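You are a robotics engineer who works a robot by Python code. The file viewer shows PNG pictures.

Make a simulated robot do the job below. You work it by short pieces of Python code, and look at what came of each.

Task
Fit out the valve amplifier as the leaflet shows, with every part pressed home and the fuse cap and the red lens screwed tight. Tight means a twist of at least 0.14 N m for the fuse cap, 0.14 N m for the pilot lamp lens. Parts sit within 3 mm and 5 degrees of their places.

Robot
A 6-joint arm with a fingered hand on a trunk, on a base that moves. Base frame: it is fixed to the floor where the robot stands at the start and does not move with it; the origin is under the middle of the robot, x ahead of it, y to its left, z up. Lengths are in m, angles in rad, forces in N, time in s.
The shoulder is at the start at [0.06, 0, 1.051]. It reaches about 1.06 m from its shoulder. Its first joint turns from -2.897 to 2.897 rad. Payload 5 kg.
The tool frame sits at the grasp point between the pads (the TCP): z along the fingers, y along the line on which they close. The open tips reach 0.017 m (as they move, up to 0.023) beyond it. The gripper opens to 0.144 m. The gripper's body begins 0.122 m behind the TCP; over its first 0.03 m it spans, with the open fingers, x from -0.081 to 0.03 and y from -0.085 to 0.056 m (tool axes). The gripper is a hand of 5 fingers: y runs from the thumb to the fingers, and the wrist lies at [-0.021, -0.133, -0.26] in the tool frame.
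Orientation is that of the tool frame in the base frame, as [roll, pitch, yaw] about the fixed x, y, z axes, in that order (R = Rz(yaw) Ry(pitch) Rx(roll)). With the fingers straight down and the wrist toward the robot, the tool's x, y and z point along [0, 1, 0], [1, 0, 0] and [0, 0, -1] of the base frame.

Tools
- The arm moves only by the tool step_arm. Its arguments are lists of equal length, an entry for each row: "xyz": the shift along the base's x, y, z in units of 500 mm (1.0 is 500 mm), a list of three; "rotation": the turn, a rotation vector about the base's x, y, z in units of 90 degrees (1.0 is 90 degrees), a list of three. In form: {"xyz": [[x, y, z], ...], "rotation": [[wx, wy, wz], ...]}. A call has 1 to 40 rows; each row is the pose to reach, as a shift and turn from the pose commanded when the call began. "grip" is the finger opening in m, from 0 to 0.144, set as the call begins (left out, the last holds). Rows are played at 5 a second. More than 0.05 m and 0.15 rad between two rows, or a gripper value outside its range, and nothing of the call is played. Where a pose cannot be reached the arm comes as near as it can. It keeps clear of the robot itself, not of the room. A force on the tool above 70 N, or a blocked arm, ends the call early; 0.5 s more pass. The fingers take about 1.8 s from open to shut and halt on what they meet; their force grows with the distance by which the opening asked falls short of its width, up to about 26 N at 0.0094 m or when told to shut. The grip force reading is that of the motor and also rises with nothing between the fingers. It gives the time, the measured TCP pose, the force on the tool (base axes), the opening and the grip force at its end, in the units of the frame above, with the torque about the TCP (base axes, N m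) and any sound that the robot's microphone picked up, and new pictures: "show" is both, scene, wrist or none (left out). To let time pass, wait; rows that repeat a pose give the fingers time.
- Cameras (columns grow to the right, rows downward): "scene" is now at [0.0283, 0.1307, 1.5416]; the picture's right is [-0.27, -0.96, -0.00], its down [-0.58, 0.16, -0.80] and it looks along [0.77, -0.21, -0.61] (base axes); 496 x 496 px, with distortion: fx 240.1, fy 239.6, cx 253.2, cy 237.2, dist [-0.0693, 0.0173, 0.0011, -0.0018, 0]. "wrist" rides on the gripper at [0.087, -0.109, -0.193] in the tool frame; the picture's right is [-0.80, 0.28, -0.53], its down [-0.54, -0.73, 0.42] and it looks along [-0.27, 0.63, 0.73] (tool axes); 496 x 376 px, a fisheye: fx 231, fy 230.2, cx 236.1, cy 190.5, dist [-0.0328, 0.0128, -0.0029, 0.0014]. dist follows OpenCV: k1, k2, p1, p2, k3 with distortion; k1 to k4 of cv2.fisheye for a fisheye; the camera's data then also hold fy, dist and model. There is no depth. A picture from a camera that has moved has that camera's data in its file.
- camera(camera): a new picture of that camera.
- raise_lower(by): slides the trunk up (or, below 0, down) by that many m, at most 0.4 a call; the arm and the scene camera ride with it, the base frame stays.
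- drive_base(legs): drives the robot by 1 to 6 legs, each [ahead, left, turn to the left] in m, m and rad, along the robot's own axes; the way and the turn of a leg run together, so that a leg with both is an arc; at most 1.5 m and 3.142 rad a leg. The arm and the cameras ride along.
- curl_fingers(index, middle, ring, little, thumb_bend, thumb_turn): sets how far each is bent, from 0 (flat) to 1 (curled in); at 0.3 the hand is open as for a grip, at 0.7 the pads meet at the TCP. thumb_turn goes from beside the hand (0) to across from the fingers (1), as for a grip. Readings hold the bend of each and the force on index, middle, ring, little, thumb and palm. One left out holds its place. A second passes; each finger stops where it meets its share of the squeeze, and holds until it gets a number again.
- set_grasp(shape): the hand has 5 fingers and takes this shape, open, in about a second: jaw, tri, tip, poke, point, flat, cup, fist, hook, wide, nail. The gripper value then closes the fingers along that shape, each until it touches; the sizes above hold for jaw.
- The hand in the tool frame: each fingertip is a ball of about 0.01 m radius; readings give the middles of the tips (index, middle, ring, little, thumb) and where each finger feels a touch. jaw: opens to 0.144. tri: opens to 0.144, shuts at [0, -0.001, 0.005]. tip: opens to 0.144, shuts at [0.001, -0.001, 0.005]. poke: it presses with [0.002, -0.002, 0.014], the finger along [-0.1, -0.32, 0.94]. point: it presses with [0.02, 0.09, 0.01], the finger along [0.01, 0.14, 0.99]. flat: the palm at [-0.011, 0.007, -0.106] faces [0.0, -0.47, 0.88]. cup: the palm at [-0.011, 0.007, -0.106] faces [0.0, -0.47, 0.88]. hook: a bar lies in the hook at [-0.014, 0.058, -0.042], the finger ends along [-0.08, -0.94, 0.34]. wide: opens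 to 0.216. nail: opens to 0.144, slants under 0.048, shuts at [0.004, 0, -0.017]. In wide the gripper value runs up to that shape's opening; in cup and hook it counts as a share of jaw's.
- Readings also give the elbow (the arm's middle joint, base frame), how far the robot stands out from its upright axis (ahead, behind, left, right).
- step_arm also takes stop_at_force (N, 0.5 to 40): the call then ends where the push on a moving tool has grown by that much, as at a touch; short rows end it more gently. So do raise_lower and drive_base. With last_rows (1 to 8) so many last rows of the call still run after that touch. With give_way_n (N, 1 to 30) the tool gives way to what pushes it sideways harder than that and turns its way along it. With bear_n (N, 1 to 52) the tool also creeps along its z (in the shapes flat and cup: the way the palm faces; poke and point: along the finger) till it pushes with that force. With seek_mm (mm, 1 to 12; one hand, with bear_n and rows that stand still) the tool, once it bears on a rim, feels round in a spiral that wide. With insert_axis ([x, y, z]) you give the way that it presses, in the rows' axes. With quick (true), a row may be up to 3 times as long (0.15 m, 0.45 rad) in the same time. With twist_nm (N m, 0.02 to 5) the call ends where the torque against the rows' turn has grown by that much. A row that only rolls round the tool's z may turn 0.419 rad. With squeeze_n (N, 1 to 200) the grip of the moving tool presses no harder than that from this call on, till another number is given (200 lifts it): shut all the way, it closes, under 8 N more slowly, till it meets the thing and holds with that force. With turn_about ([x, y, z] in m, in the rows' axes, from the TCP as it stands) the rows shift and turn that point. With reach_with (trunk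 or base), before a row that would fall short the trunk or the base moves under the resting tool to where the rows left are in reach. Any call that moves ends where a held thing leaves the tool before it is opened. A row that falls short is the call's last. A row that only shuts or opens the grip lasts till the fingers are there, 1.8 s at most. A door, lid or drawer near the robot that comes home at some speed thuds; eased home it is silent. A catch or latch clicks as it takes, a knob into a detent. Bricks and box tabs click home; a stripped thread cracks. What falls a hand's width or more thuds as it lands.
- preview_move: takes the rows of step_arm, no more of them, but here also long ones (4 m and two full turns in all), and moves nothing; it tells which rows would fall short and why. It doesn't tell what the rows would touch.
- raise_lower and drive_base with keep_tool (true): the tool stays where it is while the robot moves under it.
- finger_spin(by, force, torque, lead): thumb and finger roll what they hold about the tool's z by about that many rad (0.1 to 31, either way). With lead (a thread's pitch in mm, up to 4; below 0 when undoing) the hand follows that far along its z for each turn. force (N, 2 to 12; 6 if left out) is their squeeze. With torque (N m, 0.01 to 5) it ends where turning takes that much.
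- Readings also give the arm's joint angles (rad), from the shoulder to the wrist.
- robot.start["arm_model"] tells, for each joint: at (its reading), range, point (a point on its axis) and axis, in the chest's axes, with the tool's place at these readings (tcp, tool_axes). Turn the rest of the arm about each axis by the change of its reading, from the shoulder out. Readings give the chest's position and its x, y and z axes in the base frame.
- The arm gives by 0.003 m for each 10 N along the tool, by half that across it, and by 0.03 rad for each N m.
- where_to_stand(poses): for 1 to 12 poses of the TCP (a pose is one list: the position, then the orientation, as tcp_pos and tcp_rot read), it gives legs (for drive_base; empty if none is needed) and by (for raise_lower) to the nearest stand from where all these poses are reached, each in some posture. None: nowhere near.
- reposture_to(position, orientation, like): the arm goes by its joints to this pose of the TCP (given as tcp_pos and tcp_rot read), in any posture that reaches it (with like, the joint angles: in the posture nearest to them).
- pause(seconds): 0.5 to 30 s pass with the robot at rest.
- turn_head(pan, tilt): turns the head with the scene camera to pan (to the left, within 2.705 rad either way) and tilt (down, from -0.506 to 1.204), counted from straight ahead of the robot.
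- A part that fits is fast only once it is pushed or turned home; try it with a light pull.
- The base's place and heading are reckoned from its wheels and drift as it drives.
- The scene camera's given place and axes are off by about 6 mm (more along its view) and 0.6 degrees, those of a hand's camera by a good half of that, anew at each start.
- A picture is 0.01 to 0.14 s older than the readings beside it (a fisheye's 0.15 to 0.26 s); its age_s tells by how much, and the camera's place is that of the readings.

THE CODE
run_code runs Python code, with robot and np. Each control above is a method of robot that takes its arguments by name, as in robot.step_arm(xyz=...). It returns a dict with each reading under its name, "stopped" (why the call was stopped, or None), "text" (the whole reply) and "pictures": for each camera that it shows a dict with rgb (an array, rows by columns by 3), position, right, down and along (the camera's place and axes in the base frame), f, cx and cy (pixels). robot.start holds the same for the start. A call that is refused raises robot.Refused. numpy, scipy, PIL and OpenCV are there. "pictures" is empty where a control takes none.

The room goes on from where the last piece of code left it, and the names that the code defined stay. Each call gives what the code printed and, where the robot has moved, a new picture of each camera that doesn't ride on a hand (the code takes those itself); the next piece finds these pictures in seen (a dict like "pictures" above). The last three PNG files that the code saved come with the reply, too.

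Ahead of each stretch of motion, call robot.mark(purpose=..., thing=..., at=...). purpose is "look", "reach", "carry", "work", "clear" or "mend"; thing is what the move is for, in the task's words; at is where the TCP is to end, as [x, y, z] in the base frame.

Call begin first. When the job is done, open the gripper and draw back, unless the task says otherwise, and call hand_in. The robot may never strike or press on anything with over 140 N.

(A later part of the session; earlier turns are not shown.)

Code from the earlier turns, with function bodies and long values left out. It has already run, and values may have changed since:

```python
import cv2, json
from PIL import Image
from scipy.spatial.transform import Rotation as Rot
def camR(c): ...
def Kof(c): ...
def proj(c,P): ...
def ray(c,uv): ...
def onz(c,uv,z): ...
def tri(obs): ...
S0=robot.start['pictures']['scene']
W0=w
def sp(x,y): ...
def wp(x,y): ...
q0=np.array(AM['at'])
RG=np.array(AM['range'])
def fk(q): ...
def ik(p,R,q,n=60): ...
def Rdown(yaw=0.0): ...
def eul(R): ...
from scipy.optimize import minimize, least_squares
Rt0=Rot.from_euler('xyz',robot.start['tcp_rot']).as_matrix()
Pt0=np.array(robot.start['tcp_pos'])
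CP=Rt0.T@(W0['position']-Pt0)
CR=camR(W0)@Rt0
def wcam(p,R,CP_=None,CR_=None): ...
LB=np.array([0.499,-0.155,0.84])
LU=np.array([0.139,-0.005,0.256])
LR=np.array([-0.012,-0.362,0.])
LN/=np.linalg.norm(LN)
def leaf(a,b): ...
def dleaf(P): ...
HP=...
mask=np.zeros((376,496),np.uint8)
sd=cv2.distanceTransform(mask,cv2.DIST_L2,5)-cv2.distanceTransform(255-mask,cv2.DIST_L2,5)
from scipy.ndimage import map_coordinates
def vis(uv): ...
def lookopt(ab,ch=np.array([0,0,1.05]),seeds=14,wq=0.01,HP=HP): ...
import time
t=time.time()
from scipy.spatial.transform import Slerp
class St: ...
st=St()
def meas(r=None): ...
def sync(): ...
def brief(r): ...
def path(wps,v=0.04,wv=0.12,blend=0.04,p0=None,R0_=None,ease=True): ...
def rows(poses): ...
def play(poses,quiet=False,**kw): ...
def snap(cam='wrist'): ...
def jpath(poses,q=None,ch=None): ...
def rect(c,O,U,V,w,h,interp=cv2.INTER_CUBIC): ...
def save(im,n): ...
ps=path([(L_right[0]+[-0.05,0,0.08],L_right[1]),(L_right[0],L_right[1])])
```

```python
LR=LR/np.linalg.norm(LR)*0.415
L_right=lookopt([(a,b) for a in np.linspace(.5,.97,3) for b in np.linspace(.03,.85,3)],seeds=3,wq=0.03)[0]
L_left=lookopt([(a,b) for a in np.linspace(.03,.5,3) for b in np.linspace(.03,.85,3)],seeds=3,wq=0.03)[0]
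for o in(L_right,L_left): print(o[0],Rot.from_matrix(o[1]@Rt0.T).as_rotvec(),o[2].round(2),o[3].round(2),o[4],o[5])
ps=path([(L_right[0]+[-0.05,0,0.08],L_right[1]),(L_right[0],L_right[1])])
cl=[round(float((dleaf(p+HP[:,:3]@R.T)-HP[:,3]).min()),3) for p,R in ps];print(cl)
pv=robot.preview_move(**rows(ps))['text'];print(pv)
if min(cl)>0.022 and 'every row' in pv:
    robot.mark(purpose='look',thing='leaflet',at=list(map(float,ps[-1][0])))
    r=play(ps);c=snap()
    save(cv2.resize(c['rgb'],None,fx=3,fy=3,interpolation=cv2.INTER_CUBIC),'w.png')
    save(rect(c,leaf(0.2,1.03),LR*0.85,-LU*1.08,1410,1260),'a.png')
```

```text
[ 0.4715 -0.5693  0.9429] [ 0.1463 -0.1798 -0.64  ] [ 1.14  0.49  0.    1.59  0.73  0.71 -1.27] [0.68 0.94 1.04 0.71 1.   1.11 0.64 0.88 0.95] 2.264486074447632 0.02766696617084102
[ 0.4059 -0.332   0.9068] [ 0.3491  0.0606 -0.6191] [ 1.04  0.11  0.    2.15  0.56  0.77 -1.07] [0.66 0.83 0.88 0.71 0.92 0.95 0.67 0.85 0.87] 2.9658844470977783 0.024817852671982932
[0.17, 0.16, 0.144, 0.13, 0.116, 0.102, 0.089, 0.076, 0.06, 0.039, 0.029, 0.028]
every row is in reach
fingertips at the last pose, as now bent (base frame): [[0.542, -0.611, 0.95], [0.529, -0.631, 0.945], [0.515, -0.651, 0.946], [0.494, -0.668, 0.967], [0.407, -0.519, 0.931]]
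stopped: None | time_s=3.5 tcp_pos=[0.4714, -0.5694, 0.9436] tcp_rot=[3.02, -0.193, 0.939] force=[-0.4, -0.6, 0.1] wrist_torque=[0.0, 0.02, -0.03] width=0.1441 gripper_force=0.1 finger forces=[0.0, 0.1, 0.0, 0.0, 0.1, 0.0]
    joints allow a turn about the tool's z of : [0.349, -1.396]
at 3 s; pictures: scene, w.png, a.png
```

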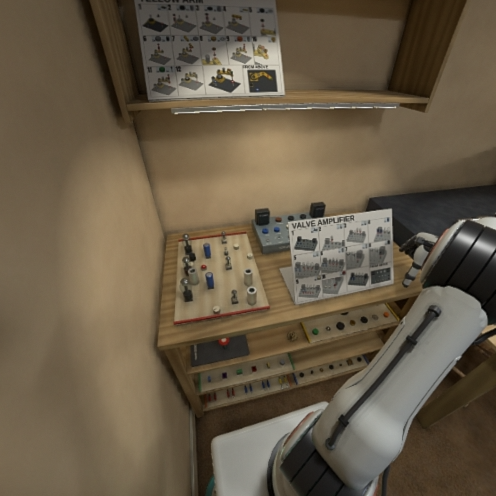

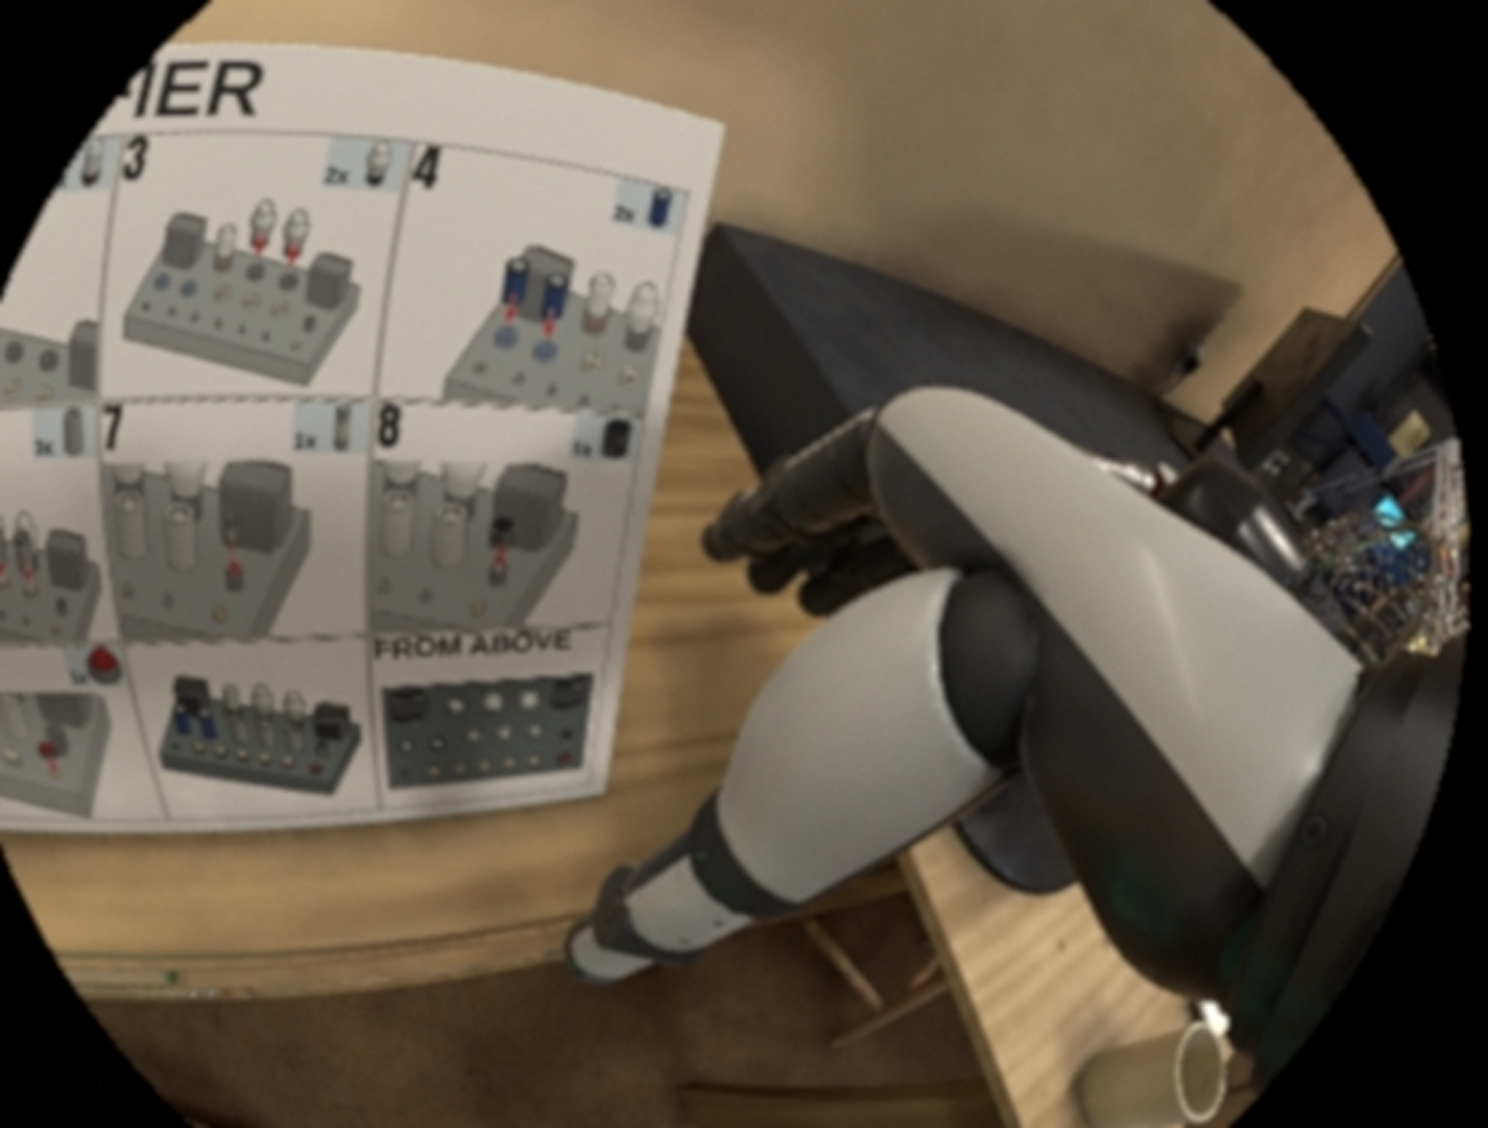

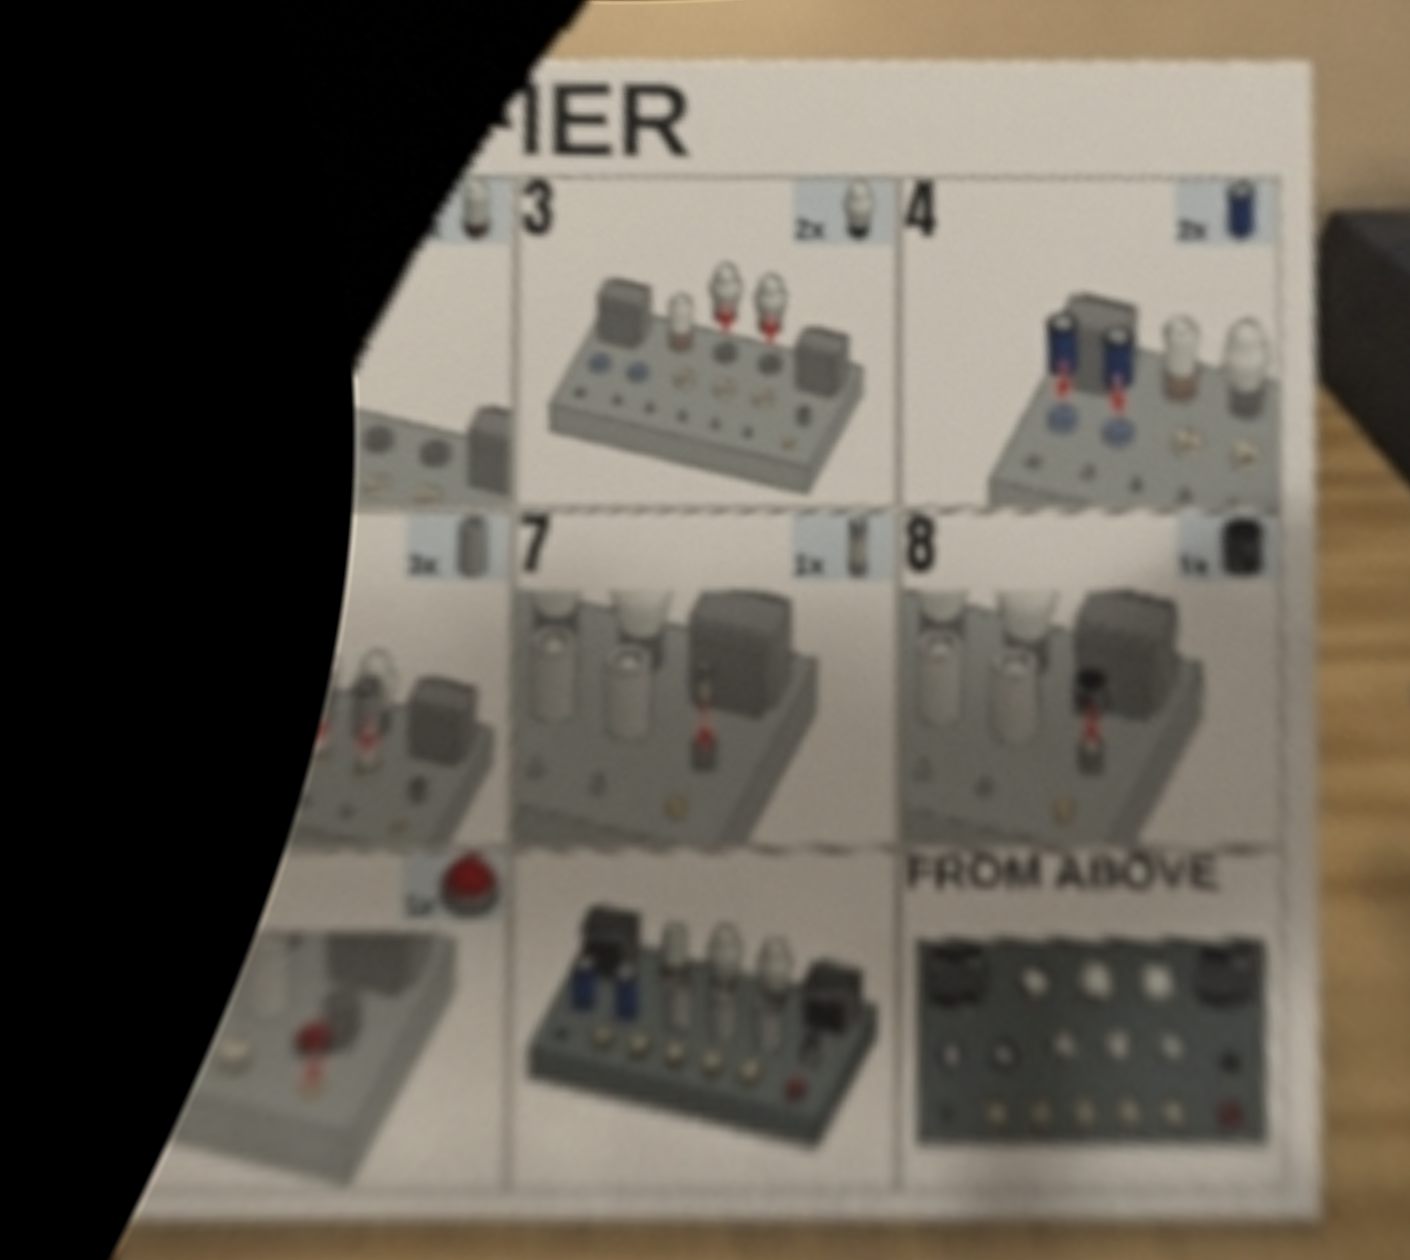

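```python
print(st.r['text'])
S1=snap('scene')
keyP={'rect':(0.93,-0.246,0.98),'pw2':(0.926,-0.373,0.98),'pw2hi':(0.926,-0.373,1.05),'fuse':(0.86,-0.46,0.93),'lens':(0.79,-0.46,0.91),'cap':(0.86,-0.16,0.96),
'T_far':(0.85,0.2,0.93),'T_near':(0.61,0.2,0.93),'knob':(0.535,0.117,0.86),'can':(0.544,-0.01,0.9),'sv':(0.92,0.04,0.9)}
def yawrange(P,ch):
    qa,e=ik(np.array(P)-ch,Rdown(0),np.array([0,.4,0,1.5,0,.8,0]),150)
    if e>1e-3: return None
    out=[]
    for s in(-1,1):
        q=qa;y=0
        while abs(y)<3:
            q2,e=ik(np.array(P)-ch,Rdown(y+s*.1),q,30)
            if e>1e-3 or q2[3]<0.3 or np.abs(q2-q).max()>0.7: break
            q=q2;y+=s*.1
        out.append(round(y,1))
    return out,round(qa[3],2),round(qa[5],2)
for ch in[(0.09,-0.12,1.05),(0.09,-0.18,1.05),(0.09,-0.15,1.0)]:
    print(ch)
    for k,P in keyP.items(): print('  ',k,yawrange(P,np.array(ch)))
for uv in [(160,346),(250,331),(300,318),(350,305),(385,296)]: print(onz(S1,uv,0.84))
save(cv2.resize(S1['rgb'][180:400,150:450],None,fx=5,fy=5,interpolation=cv2.INTER_CUBIC),'s.png')
```

```text
time_s: 3.5
tcp_pos: [0.4714, -0.5694, 0.9436]
tcp_rot: [3.02, -0.193, 0.939]
force: [-0.4, -0.6, 0.1]
wrist_torque: [0.0, 0.02, -0.03]
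width: 0.1441
gripper_force: 0.1
shape: jaw
bend: [0.3, 0.3, 0.3, 0.3, 0.3, 0.97]
finger forces: [0.0, 0.1, 0.0, 0.0, 0.1, 0.0]
fingertips: [[0.0088, 0.0813, 0.005], [-0.0159, 0.0824, 0.0062], [-0.0396, 0.083, 0.0006], [-0.0605, 0.0799, -0.027], [-0.0005, -0.083, 0.0036]]
joint angles: [1.143, 0.489, 0.0, 1.593, 0.733, 0.717, -1.271]
elbow: [0.1429, -0.1839, 1.3451]
joints allow a turn about the tool's z of: [0.349, -1.396]
trunk travel left (down, up): [-0.46, 0.13]
robot x, y, heading: [-0.0027, -0.0007, 0.001]
stands out: [0.559, 0.319, 0.319, 0.682]
chest position: [0.0003, -0.0019, 1.0506]
chest axes: [[1.0, 0.0, -0.0004], [0.0, 1.0, 0.0011], [0.0004, -0.0011, 1.0]]
head pan, tilt: [-0.272, 0.651]
(0.09, -0.12, 1.05)
   rect ([-1.4, 0.8], np.float64(1.12), np.float64(0.83))
   pw2 ([-1.4, 0.4], np.float64(0.88), np.float64(0.99))
   pw2hi ([-1.2, 0.2], np.float64(0.69), np.float64(1.2))
   fuse ([-1.8, 0.6], np.float64(1.09), np.float64(0.89))
   lens ([-2.3, 1.0], np.float64(1.41), np.float64(0.76))
   cap ([-1.9, 1.5], np.float64(1.54), np.float64(0.59))
   T_far ([-1.0, 1.6], np.float64(1.3), np.float64(0.76))
   T_near ([-3.0, 2.7], np.float64(2.06), np.float64(0.7))
   knob ([-3.0, 0.4], np.float64(2.45), np.float64(0.51))
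   can None
   sv ([-1.2, 1.3], np.float64(1.28), np.float64(0.61))
(0.09, -0.18, 1.05)
   rect ([-1.4, 0.9], np.float64(1.18), np.float64(0.78))
   pw2 ([-1.4, 0.6], np.float64(1.03), np.float64(0.89))
   pw2hi ([-1.2, 0.4], np.float64(0.87), np.float64(1.09))
   fuse ([-1.9, 0.8], np.float64(1.25), np.float64(0.78))
   lens ([-2.5, 1.3], np.float64(1.55), np.float64(0.66))
   cap ([-1.8, 1.6], np.float64(1.55), np.float64(0.58))
   T_far ([-0.8, 1.5], np.float64(1.15), np.float64(0.87))
   T_near ([-2.3, 2.7], np.float64(1.92), np.float64(0.79))
   knob ([-3.0, 0.5], np.float64(2.32), np.float64(0.61))
   can ([-3.0, 2.5], np.float64(2.5), np.float64(0.46))
   sv ([-1.0, 1.2], np.float64(1.2), np.float64(0.68))
(0.09, -0.15, 1.0)
   rect ([-1.3, 0.7], np.float64(1.06), np.float64(0.93))
   pw2 ([-1.3, 0.4], np.float64(0.85), np.float64(1.07))
   pw2hi ([-1.0, 0.1], np.float64(0.58), np.float64(1.32))
   fuse ([-1.8, 0.6], np.float64(1.11), np.float64(0.94))
   lens ([-2.3, 1.1], np.float64(1.43), np.float64(0.81))
   cap ([-1.8, 1.4], np.float64(1.48), np.float64(0.71))
   T_far ([-0.8, 1.4], np.float64(1.16), np.float64(0.92))
   T_near ([-2.1, 2.7], np.float64(1.93), np.float64(0.85))
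   knob ([-3.0, 2.7], np.float64(2.35), np.float64(0.65))
   can ([-3.0, 2.4], np.float64(2.48), np.float64(0.55))
   sv ([-1.0, 1.2], np.float64(1.19), np.float64(0.75))
[0.4616 0.3053 0.84  ]
[0.4391 0.0262 0.84  ]
[ 0.4395 -0.148   0.84  ]
[ 0.4379 -0.3418  0.84  ]
[ 0.4351 -0.492   0.84  ]
at 3 s; pictures: s.png
```

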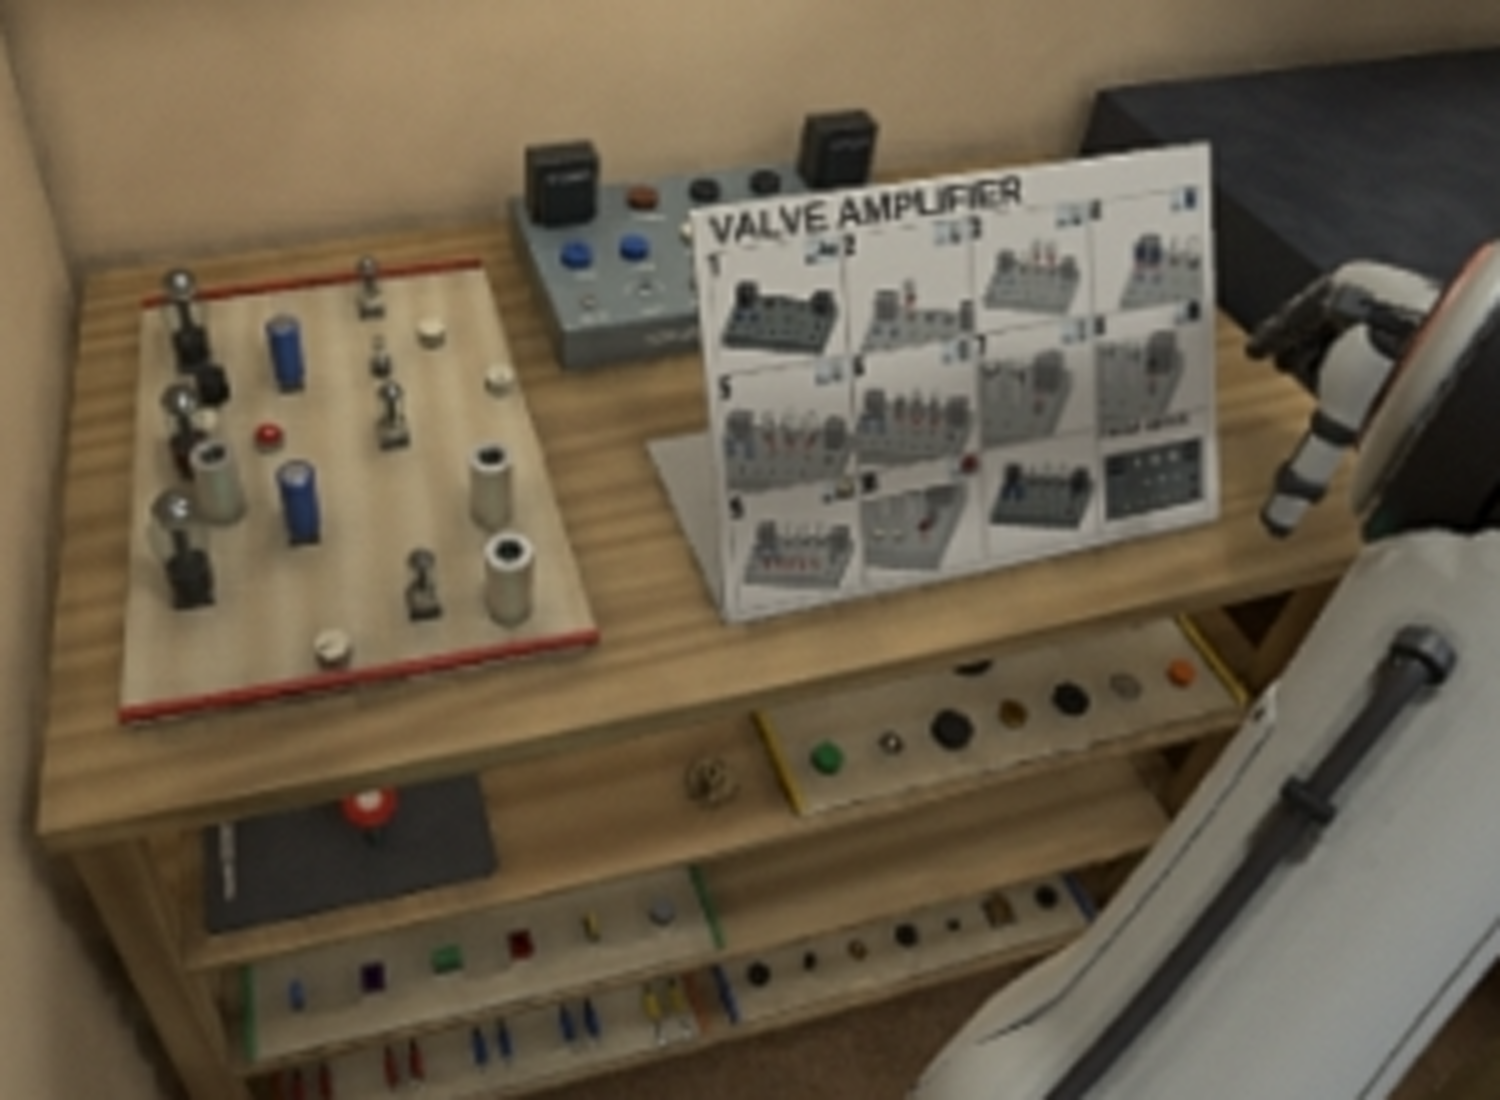

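```python
ps=path([(st.p+[-0.04,0.02,0.12],st.R),(np.array([0.5,-0.2,1.17]),Rdown(0))])
cl=[round(float((dleaf(p+HP[:,:3]@R.T)-HP[:,3]).min()),3) for p,R in ps];print(cl)
pv=robot.preview_move(**rows(ps))['text'];print(pv)
assert min(cl)>0.022 and 'every row' in pv
robot.mark(purpose='look',thing='amplifier sockets',at=[0.59,-0.37,1.17])
r=robot.set_grasp(shape='tri');print(r['fingertips'],r['bend'],r['width'])
r=play(ps,grip=0.07);print(r['fingertips'],r['bend'])
c=snap();save(cv2.resize(c['rgb'],None,fx=3,fy=3,interpolation=cv2.INTER_CUBIC),'w0.png')
r=robot.drive_base(legs=[[0.092,-0.17,0.0]]);st.r=r;print(r['text']);sync()
c=snap();save(cv2.resize(c['rgb'],None,fx=3,fy=3,interpolation=cv2.INTER_CUBIC),'w.png')
```

```text
[0.027, 0.032, 0.051, 0.07, 0.079, 0.078, 0.076, 0.074, 0.073, 0.071, 0.07, 0.071, 0.072, 0.074, 0.075]
every row is in reach
fingertips at the last pose, as now bent (base frame): [[0.582, -0.191, 1.166], [0.583, -0.216, 1.165], [0.584, -0.239, 1.171], [0.581, -0.261, 1.198], [0.418, -0.201, 1.168]]
[[0.0118, 0.0808, 0.0052], [-0.0138, 0.082, 0.0051], [-0.0355, -0.0094, -0.0753], [-0.0526, -0.0141, -0.0798], [-0.0005, -0.083, 0.0036]] [0.31, 0.3, 0.94, 0.93, 0.31, 0.97] 0.1422
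stopped: None | time_s=8.6 tcp_pos=[0.5004, -0.1997, 1.1702] tcp_rot=[3.141, -0.002, 1.572] force=[-0.5, 0.4, 0.1] wrist_torque=[0.02, 0.02, -0.02] width=0.0694 gripper_force=0.1 finger forces=[0.0, 0.0, 0.0, 0.1, 0.0, 0.0]
    joints allow a turn about the tool's z of : [2.443, -1.396]
[[0.0117, 0.0452, 0.0061], [-0.0125, 0.0449, 0.0059], [-0.0354, -0.0091, -0.078], [-0.051, -0.0119, -0.0869], [-0.0005, -0.0457, 0.0045]] [0.51, 0.51, 0.95, 0.96, 0.51, 1.0]
time_s: 10.4
tcp_pos: [0.5934, -0.3681, 1.1713]
tcp_rot: [3.141, -0.003, 1.577]
force: [-0.3, 0.3, 0.2]
wrist_torque: [0.0, 0.02, 0.02]
width: 0.0694
gripper_force: 0.2
shape: tri
bend: [0.51, 0.51, 0.95, 0.96, 0.51, 1.0]
finger forces: [0.1, 0.0, 0.0, 0.0, 0.1, 0.1]
fingertips: [[0.0117, 0.0452, 0.0061], [-0.0131, 0.0457, 0.0057], [-0.0354, -0.0091, -0.078], [-0.051, -0.0119, -0.0869], [-0.0005, -0.0457, 0.0045]]
joint angles: [0.627, -0.201, 0.0, 1.803, 0.091, 1.215, -1.087]
elbow: [0.1269, -0.1516, 1.4049]
trunk travel left (down, up): [-0.46, 0.13]
robot x, y, heading: [0.0904, -0.168, 0.001]
stands out: [0.595, 0.319, 0.319, 0.319]
chest position: [0.0931, -0.1685, 1.0503]
chest axes: [[1.0, 0.0025, -0.0004], [-0.0025, 1.0, 0.0001], [0.0004, -0.0001, 1.0]]
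head pan, tilt: [-0.272, 0.651]
at 10 s; pictures: scene, w0.png, w.png
```

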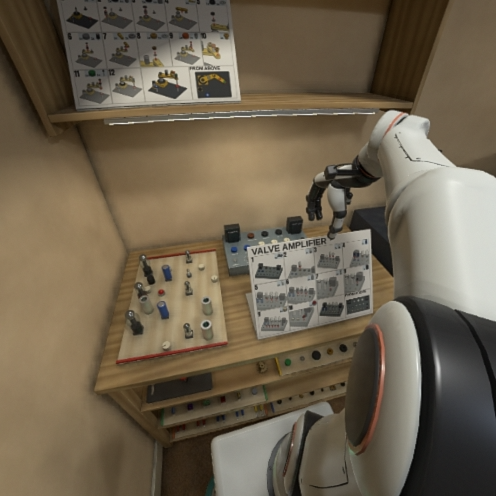

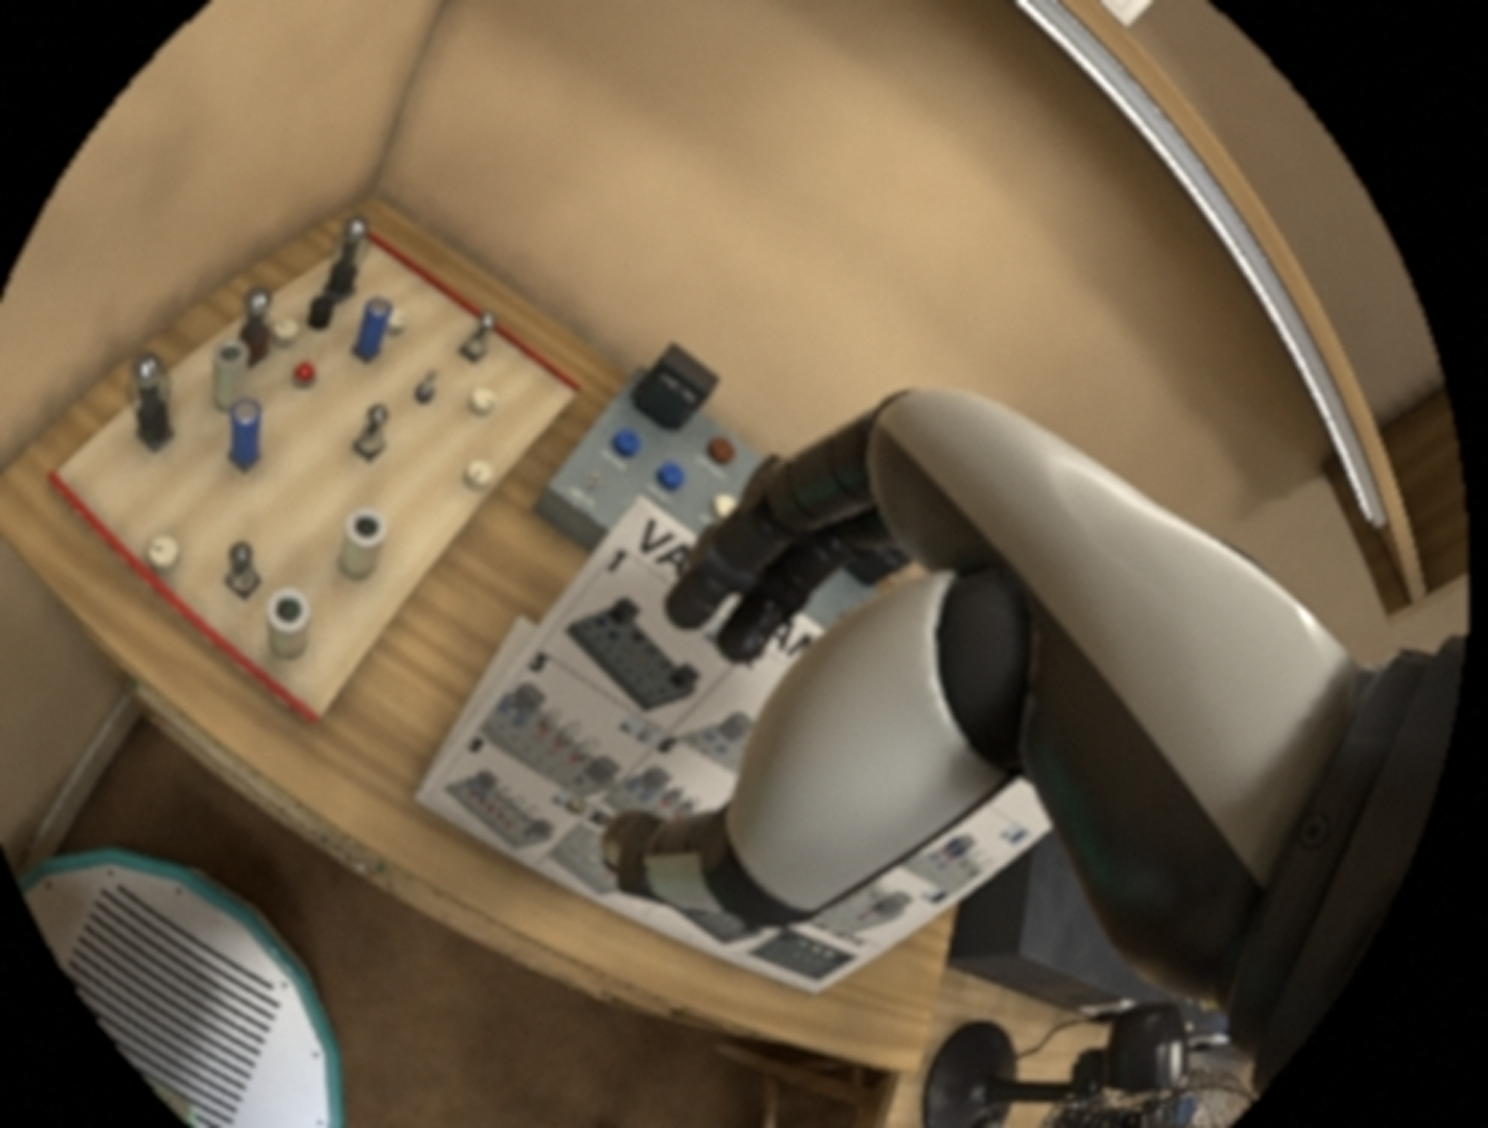

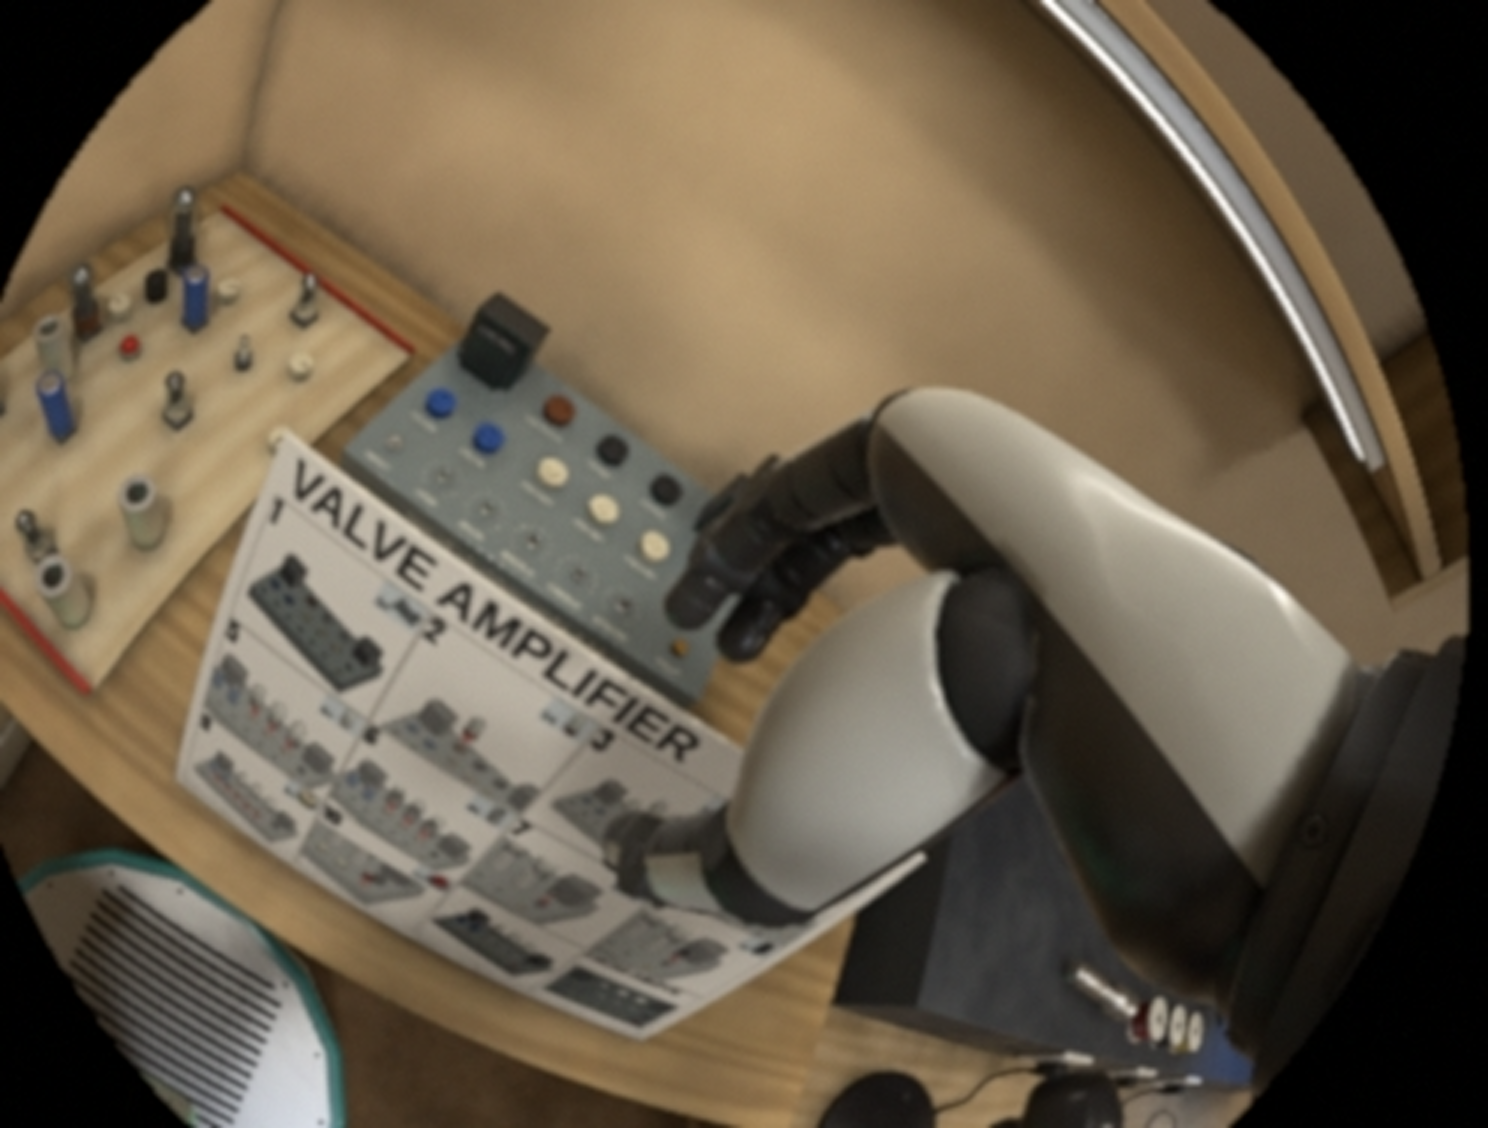

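```python
S2=snap('scene')
print([(c['id'],c['cam']) for c in st.pics])
Wa,Wb=st.pics[2],st.pics[3]
def crop(c,x0,y0,x1,y1,k): return cv2.resize(c['rgb'][y0:y1,x0:x1],None,fx=k,fy=k,interpolation=cv2.INTER_CUBIC)
save(crop(S2,110,205,310,370,7),'s.png')
save(crop(Wb,105,90,255,240,8),'w.png')
save(crop(Wa,10,65,200,245,7),'w0.png')
```

```text
[(0, 'wrist'), (1, 'scene'), (2, 'wrist'), (3, 'wrist'), (4, 'scene')]
at 10 s; pictures: s.png, w.png, w0.png
```

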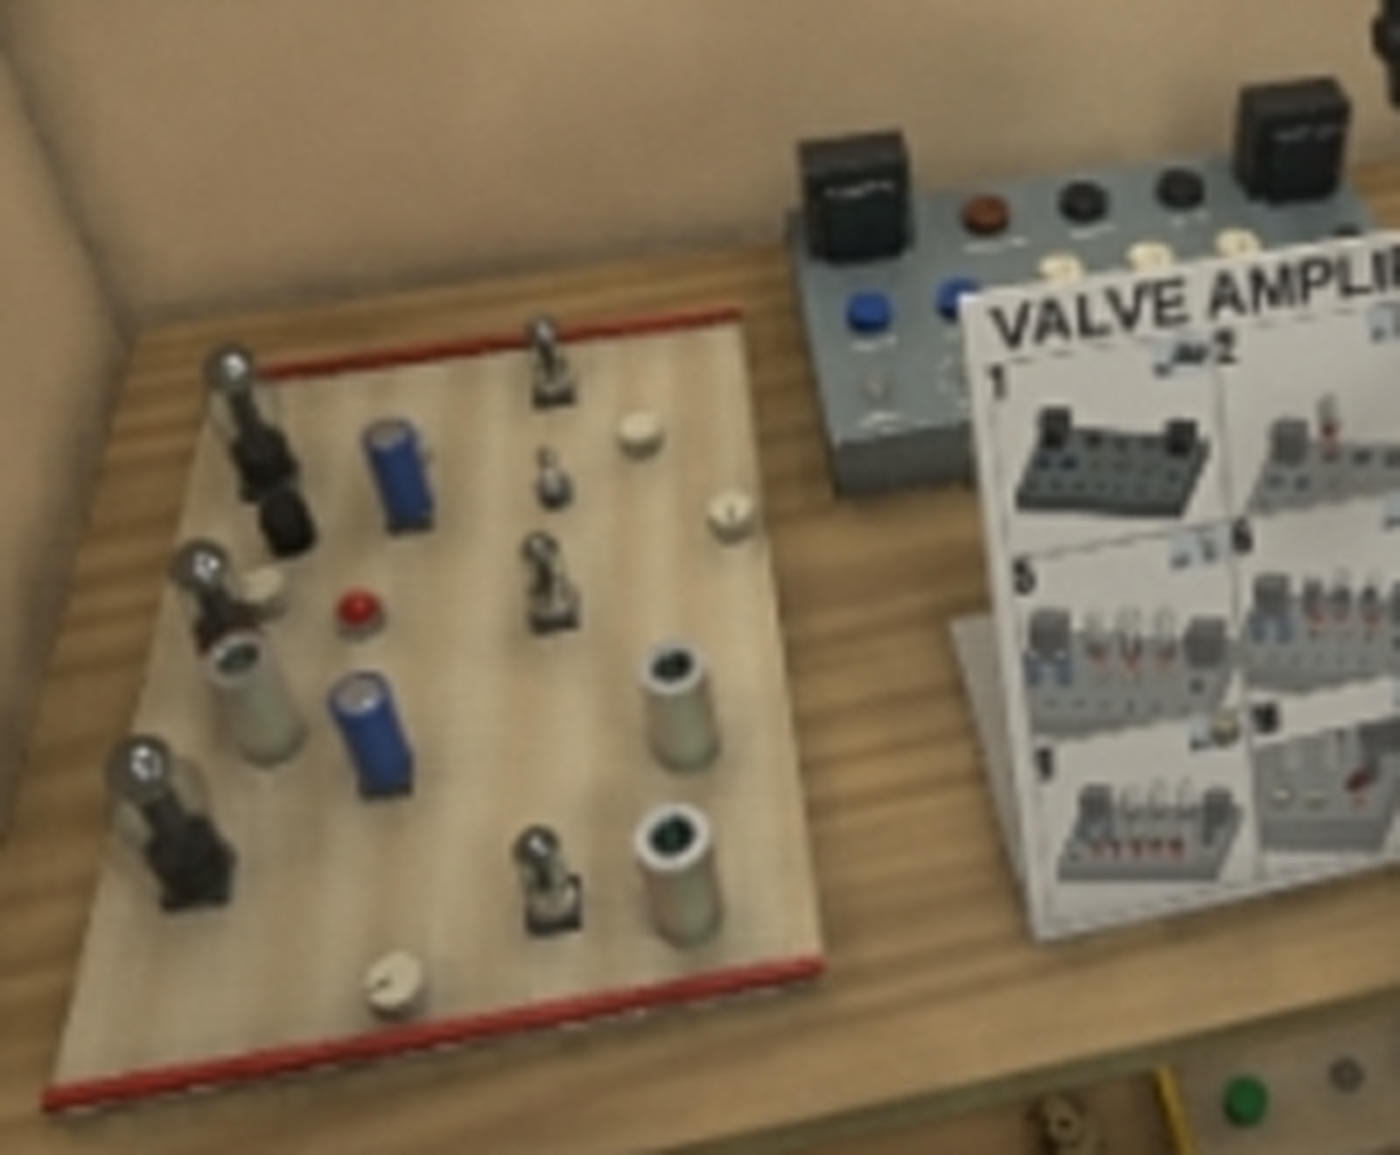

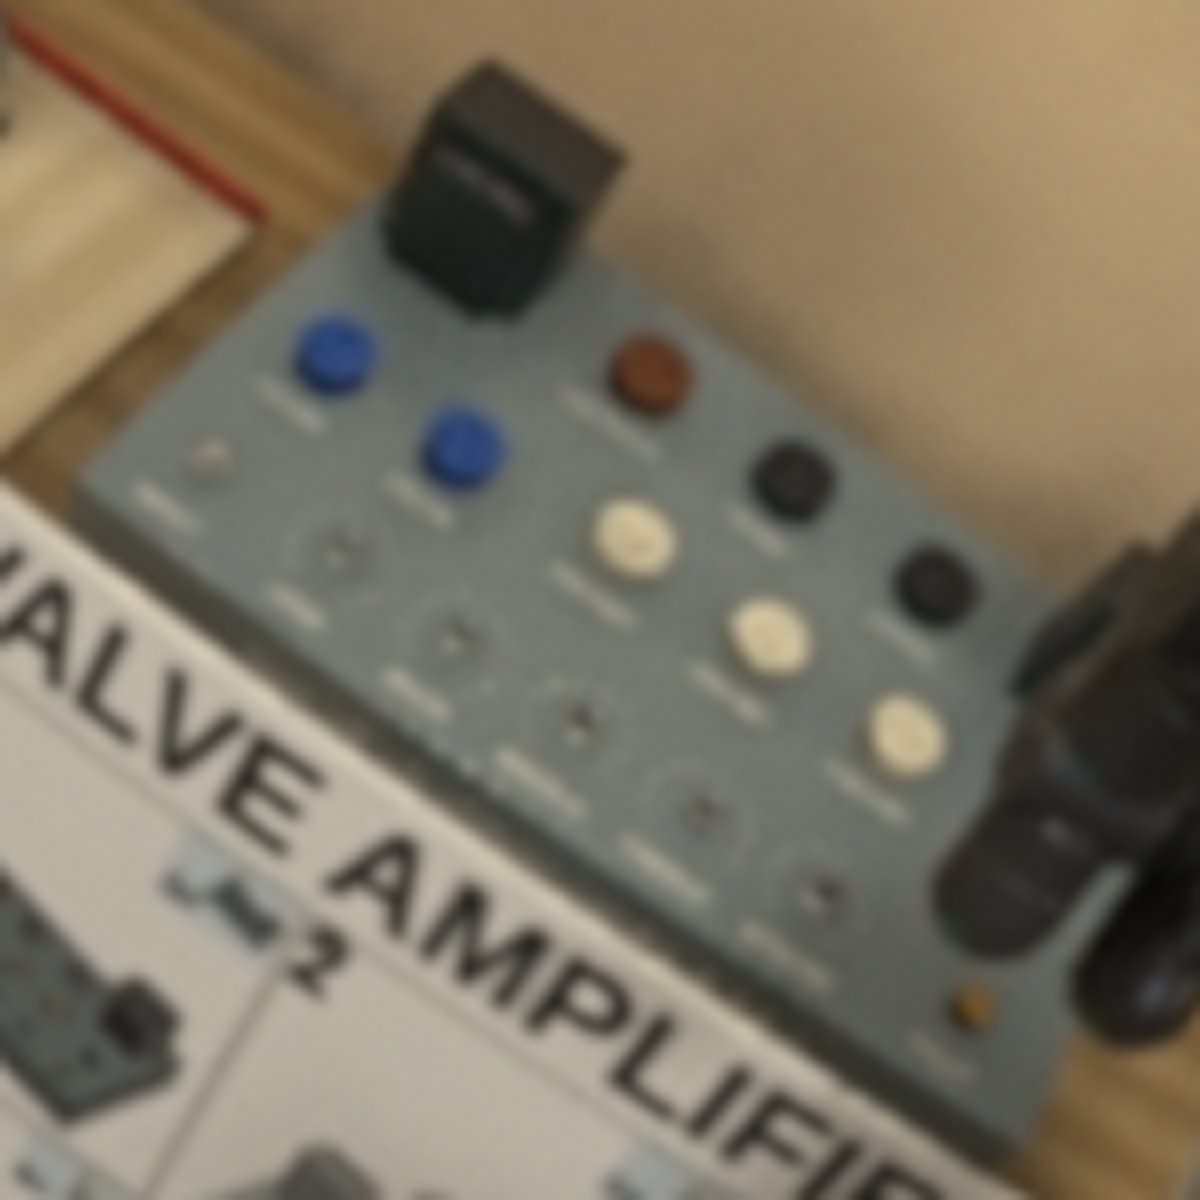

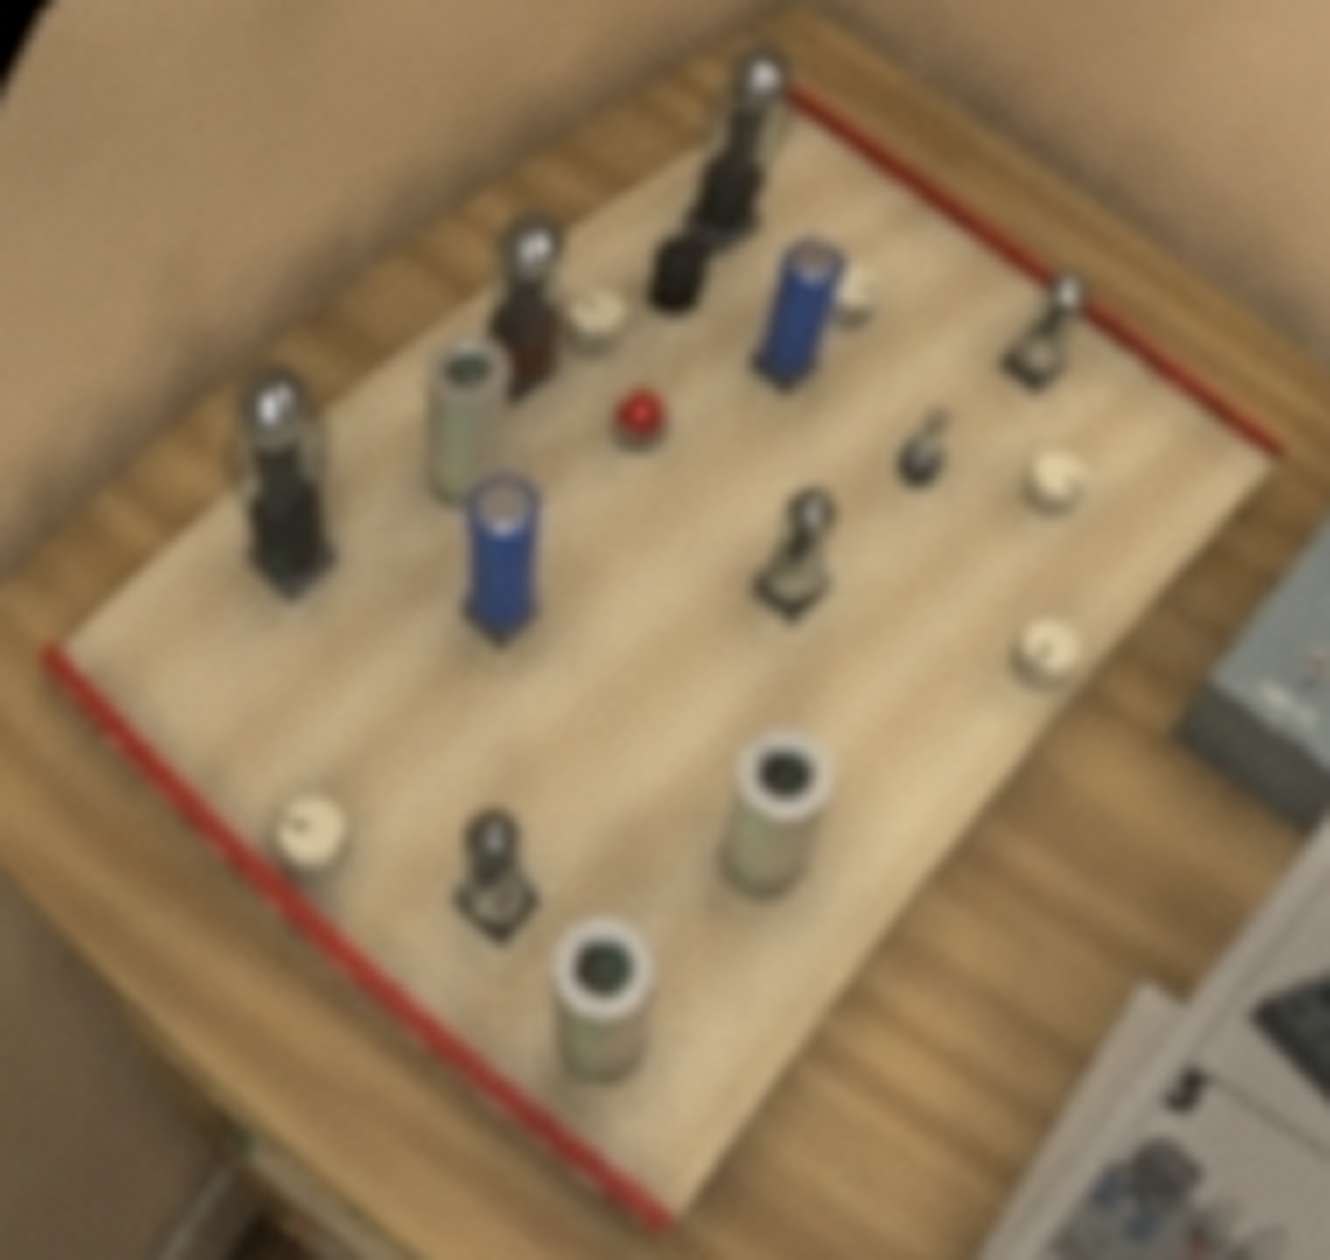

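```python
def cp(x0,y0,k): return lambda x,y:((x+.5)/k-.5+x0,(y+.5)/k-.5+y0)
s2=cp(110,205,7);wb=cp(105,90,8);wa=cp(10,65,7)
for k,o in {'rect':[(S0,sp(642,194)),(S2,s2(986,211)),(Wb,wb(652,371))],'pw1':[(S0,sp(704,186)),(S2,s2(1083,199)),(Wb,wb(795,479))],'pw2':[(S0,sp(765,178)),(S2,s2(1181,186)),(Wb,wb(937,584))],
 'cap1':[(S0,sp(577,251)),(S2,s2(868,309)),(Wb,wb(337,350))],'corner':[(S0,sp(563,331)),(S2,s2(836,440)),(Wb,wb(82,478))],'trafoL':[(S2,s2(902,131)),(Wb,wb(626,158))],'trafoR':[(S0,sp(868,110)),(S2,s2(1338,79))]}.items(): print(k,*tri(o))
for uv in [(340,548),(822,893),(972,1005),(1030,1140)]: print(onz(Wb,wb(*uv),0.895))
for uv in [(1243,87),(1338,79),(1350,100),(1250,108)]: print(onz(S2,s2(*uv),0.975))
ps=path([(np.array([0.76,-0.385,1.15]),Rdown(0)),(np.array([0.80,-0.39,1.06]),Rdown(0)),(np.array([0.84,-0.39,0.965]),Rdown(0))])
Q,E=jpath(ps)
for (p,R),q in zip(ps,Q): print(p,round(float((dleaf(p+HP[:,:3]@R.T)-HP[:,3]).min()),3),(fk(q)[2][5]+st.r['chest position']),q.round(2))
print(robot.preview_move(**rows(ps))['text'])
```

```text
rect [ 0.9349 -0.2486  0.9113] [0.5, 0.48, 1.0]
pw1 [ 0.9289 -0.3105  0.9134] [0.5, 0.36, 0.93]
pw2 [ 0.9204 -0.3712  0.9183] [0.53, 0.57, 0.52]
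cap1 [ 0.8671 -0.1602  0.9067] [0.43, 0.28, 1.05]
corner [ 0.7829 -0.1221  0.8888] [0.6, 0.65, 0.81]
trafoL [ 0.9453 -0.2017  0.9734] [0.45, 0.73]
trafoR [ 0.9512 -0.4906  0.9609] [0.03, 0.04]
[ 0.8094 -0.2029  0.895 ]
[ 0.8025 -0.3875  0.895 ]
[ 0.7976 -0.4473  0.895 ]
[ 0.766 -0.482  0.895]
[ 0.9377 -0.4177  0.975 ]
[ 0.9307 -0.4795  0.975 ]
[ 0.9063 -0.4765  0.975 ]
[ 0.9142 -0.4129  0.975 ]
[ 0.6021 -0.369   1.1702] 0.075 [ 0.4685 -0.3923  1.4303] [ 0.62 -0.18  0.    1.78  0.09  1.21 -1.08]
[ 0.6282 -0.3716  1.1669] 0.091 [ 0.4946 -0.3947  1.427 ] [ 0.59 -0.11  0.    1.73  0.09  1.18 -1.04]
[ 0.6651 -0.3754  1.1621] 0.068 [ 0.5315 -0.3981  1.4223] [ 0.55 -0.02  0.    1.65  0.07  1.15 -0.99]
[ 0.7021 -0.3791  1.1574] 0.048 [ 0.5686 -0.4015  1.4176] [ 0.51  0.07  0.    1.55  0.06  1.14 -0.95]
[ 0.7374 -0.3827  1.1502] 0.044 [ 0.6038 -0.4049  1.4104] [ 0.48  0.17  0.    1.46  0.04  1.12 -0.91]
[ 0.764  -0.3856  1.1314] 0.048 [ 0.6305 -0.4076  1.3917] [ 0.47  0.24  0.    1.41  0.05  1.09 -0.88]
[ 0.7819 -0.3877  1.1007] 0.056 [ 0.6483 -0.4097  1.361 ] [ 0.45  0.29  0.    1.42  0.08  1.02 -0.87]
[ 0.797  -0.3892  1.0664] 0.069 [ 0.6634 -0.4112  1.3266] [ 0.44  0.34  0.    1.43  0.12  0.94 -0.87]
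[ 0.8118 -0.3899  1.0319] 0.086 [ 0.6782 -0.4119  1.2921] [ 0.43  0.4   0.    1.44  0.16  0.87 -0.87]
[ 0.8263 -0.39    0.9975] 0.091 [ 0.6927 -0.412   1.2577] [ 0.42  0.46  0.    1.44  0.19  0.8  -0.87]
[ 0.8366 -0.39    0.9731] 0.082 [ 0.703  -0.412   1.2333] [ 0.42  0.5   0.    1.43  0.22  0.75 -0.87]
[ 0.84  -0.39   0.965] 0.081 [ 0.7064 -0.412   1.2252] [ 0.42  0.52  0.    1.43  0.23  0.74 -0.87]
every row is in reach
fingertips at the last pose, as now bent (base frame): [[0.885, -0.378, 0.959], [0.885, -0.403, 0.959], [0.83, -0.425, 1.043], [0.828, -0.441, 1.052], [0.794, -0.389, 0.961]]
at 10 s; pictures: scene
```

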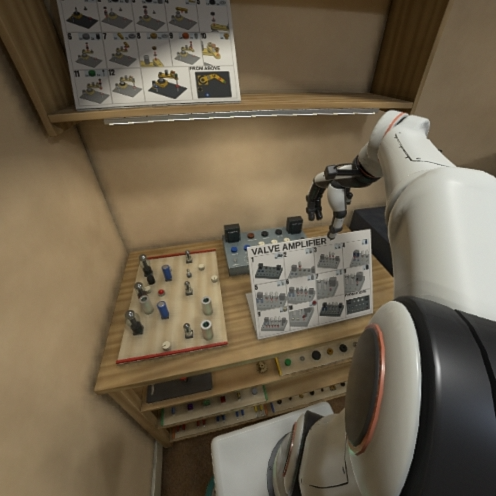

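```python
ps=path([(np.array([0.76,-0.385,1.15]),Rdown(0)),(np.array([0.80,-0.385,1.06]),Rdown(0)),(np.array([0.838,-0.385,0.945]),Rdown(0))])
robot.mark(purpose='look',thing='amplifier sockets',at=[0.838,-0.385,0.945])
r=play(ps);print(r['joint angles'],r['chest position']);c=snap();Wc=c
save(cv2.resize(c['rgb'],None,fx=3,fy=3,interpolation=cv2.INTER_CUBIC),'w.png')
def top(c,x0,x1,y0,y1,z,k=4000):
    return rect(c,np.array([x1,y1,z]),np.array([0,y0-y1,0]),np.array([x0-x1,0,0]),int(round((y1-y0)*k)),int(round((x1-x0)*k)))
save(top(c,0.75,0.98,-0.5,-0.11,0.91),'a.png')
```

```text
stopped: None | time_s=13.6 tcp_pos=[0.8383, -0.3854, 0.9435] tcp_rot=[3.14, 0.002, 1.57] force=[0.1, -0.1, 0.0] wrist_torque=[-0.04, 0.02, -0.02] width=0.0695 gripper_force=0.1 finger forces=[0.0, 0.1, 0.0, 0.1, 0.0, 0.0]
    joints allow a turn about the tool's z of : [0.175, -1.222]
[0.408, 0.518, 0.0, 1.477, 0.272, 0.675, -0.881] [0.0938, -0.1685, 1.0507]
at 14 s; pictures: scene, w.png, a.png
```

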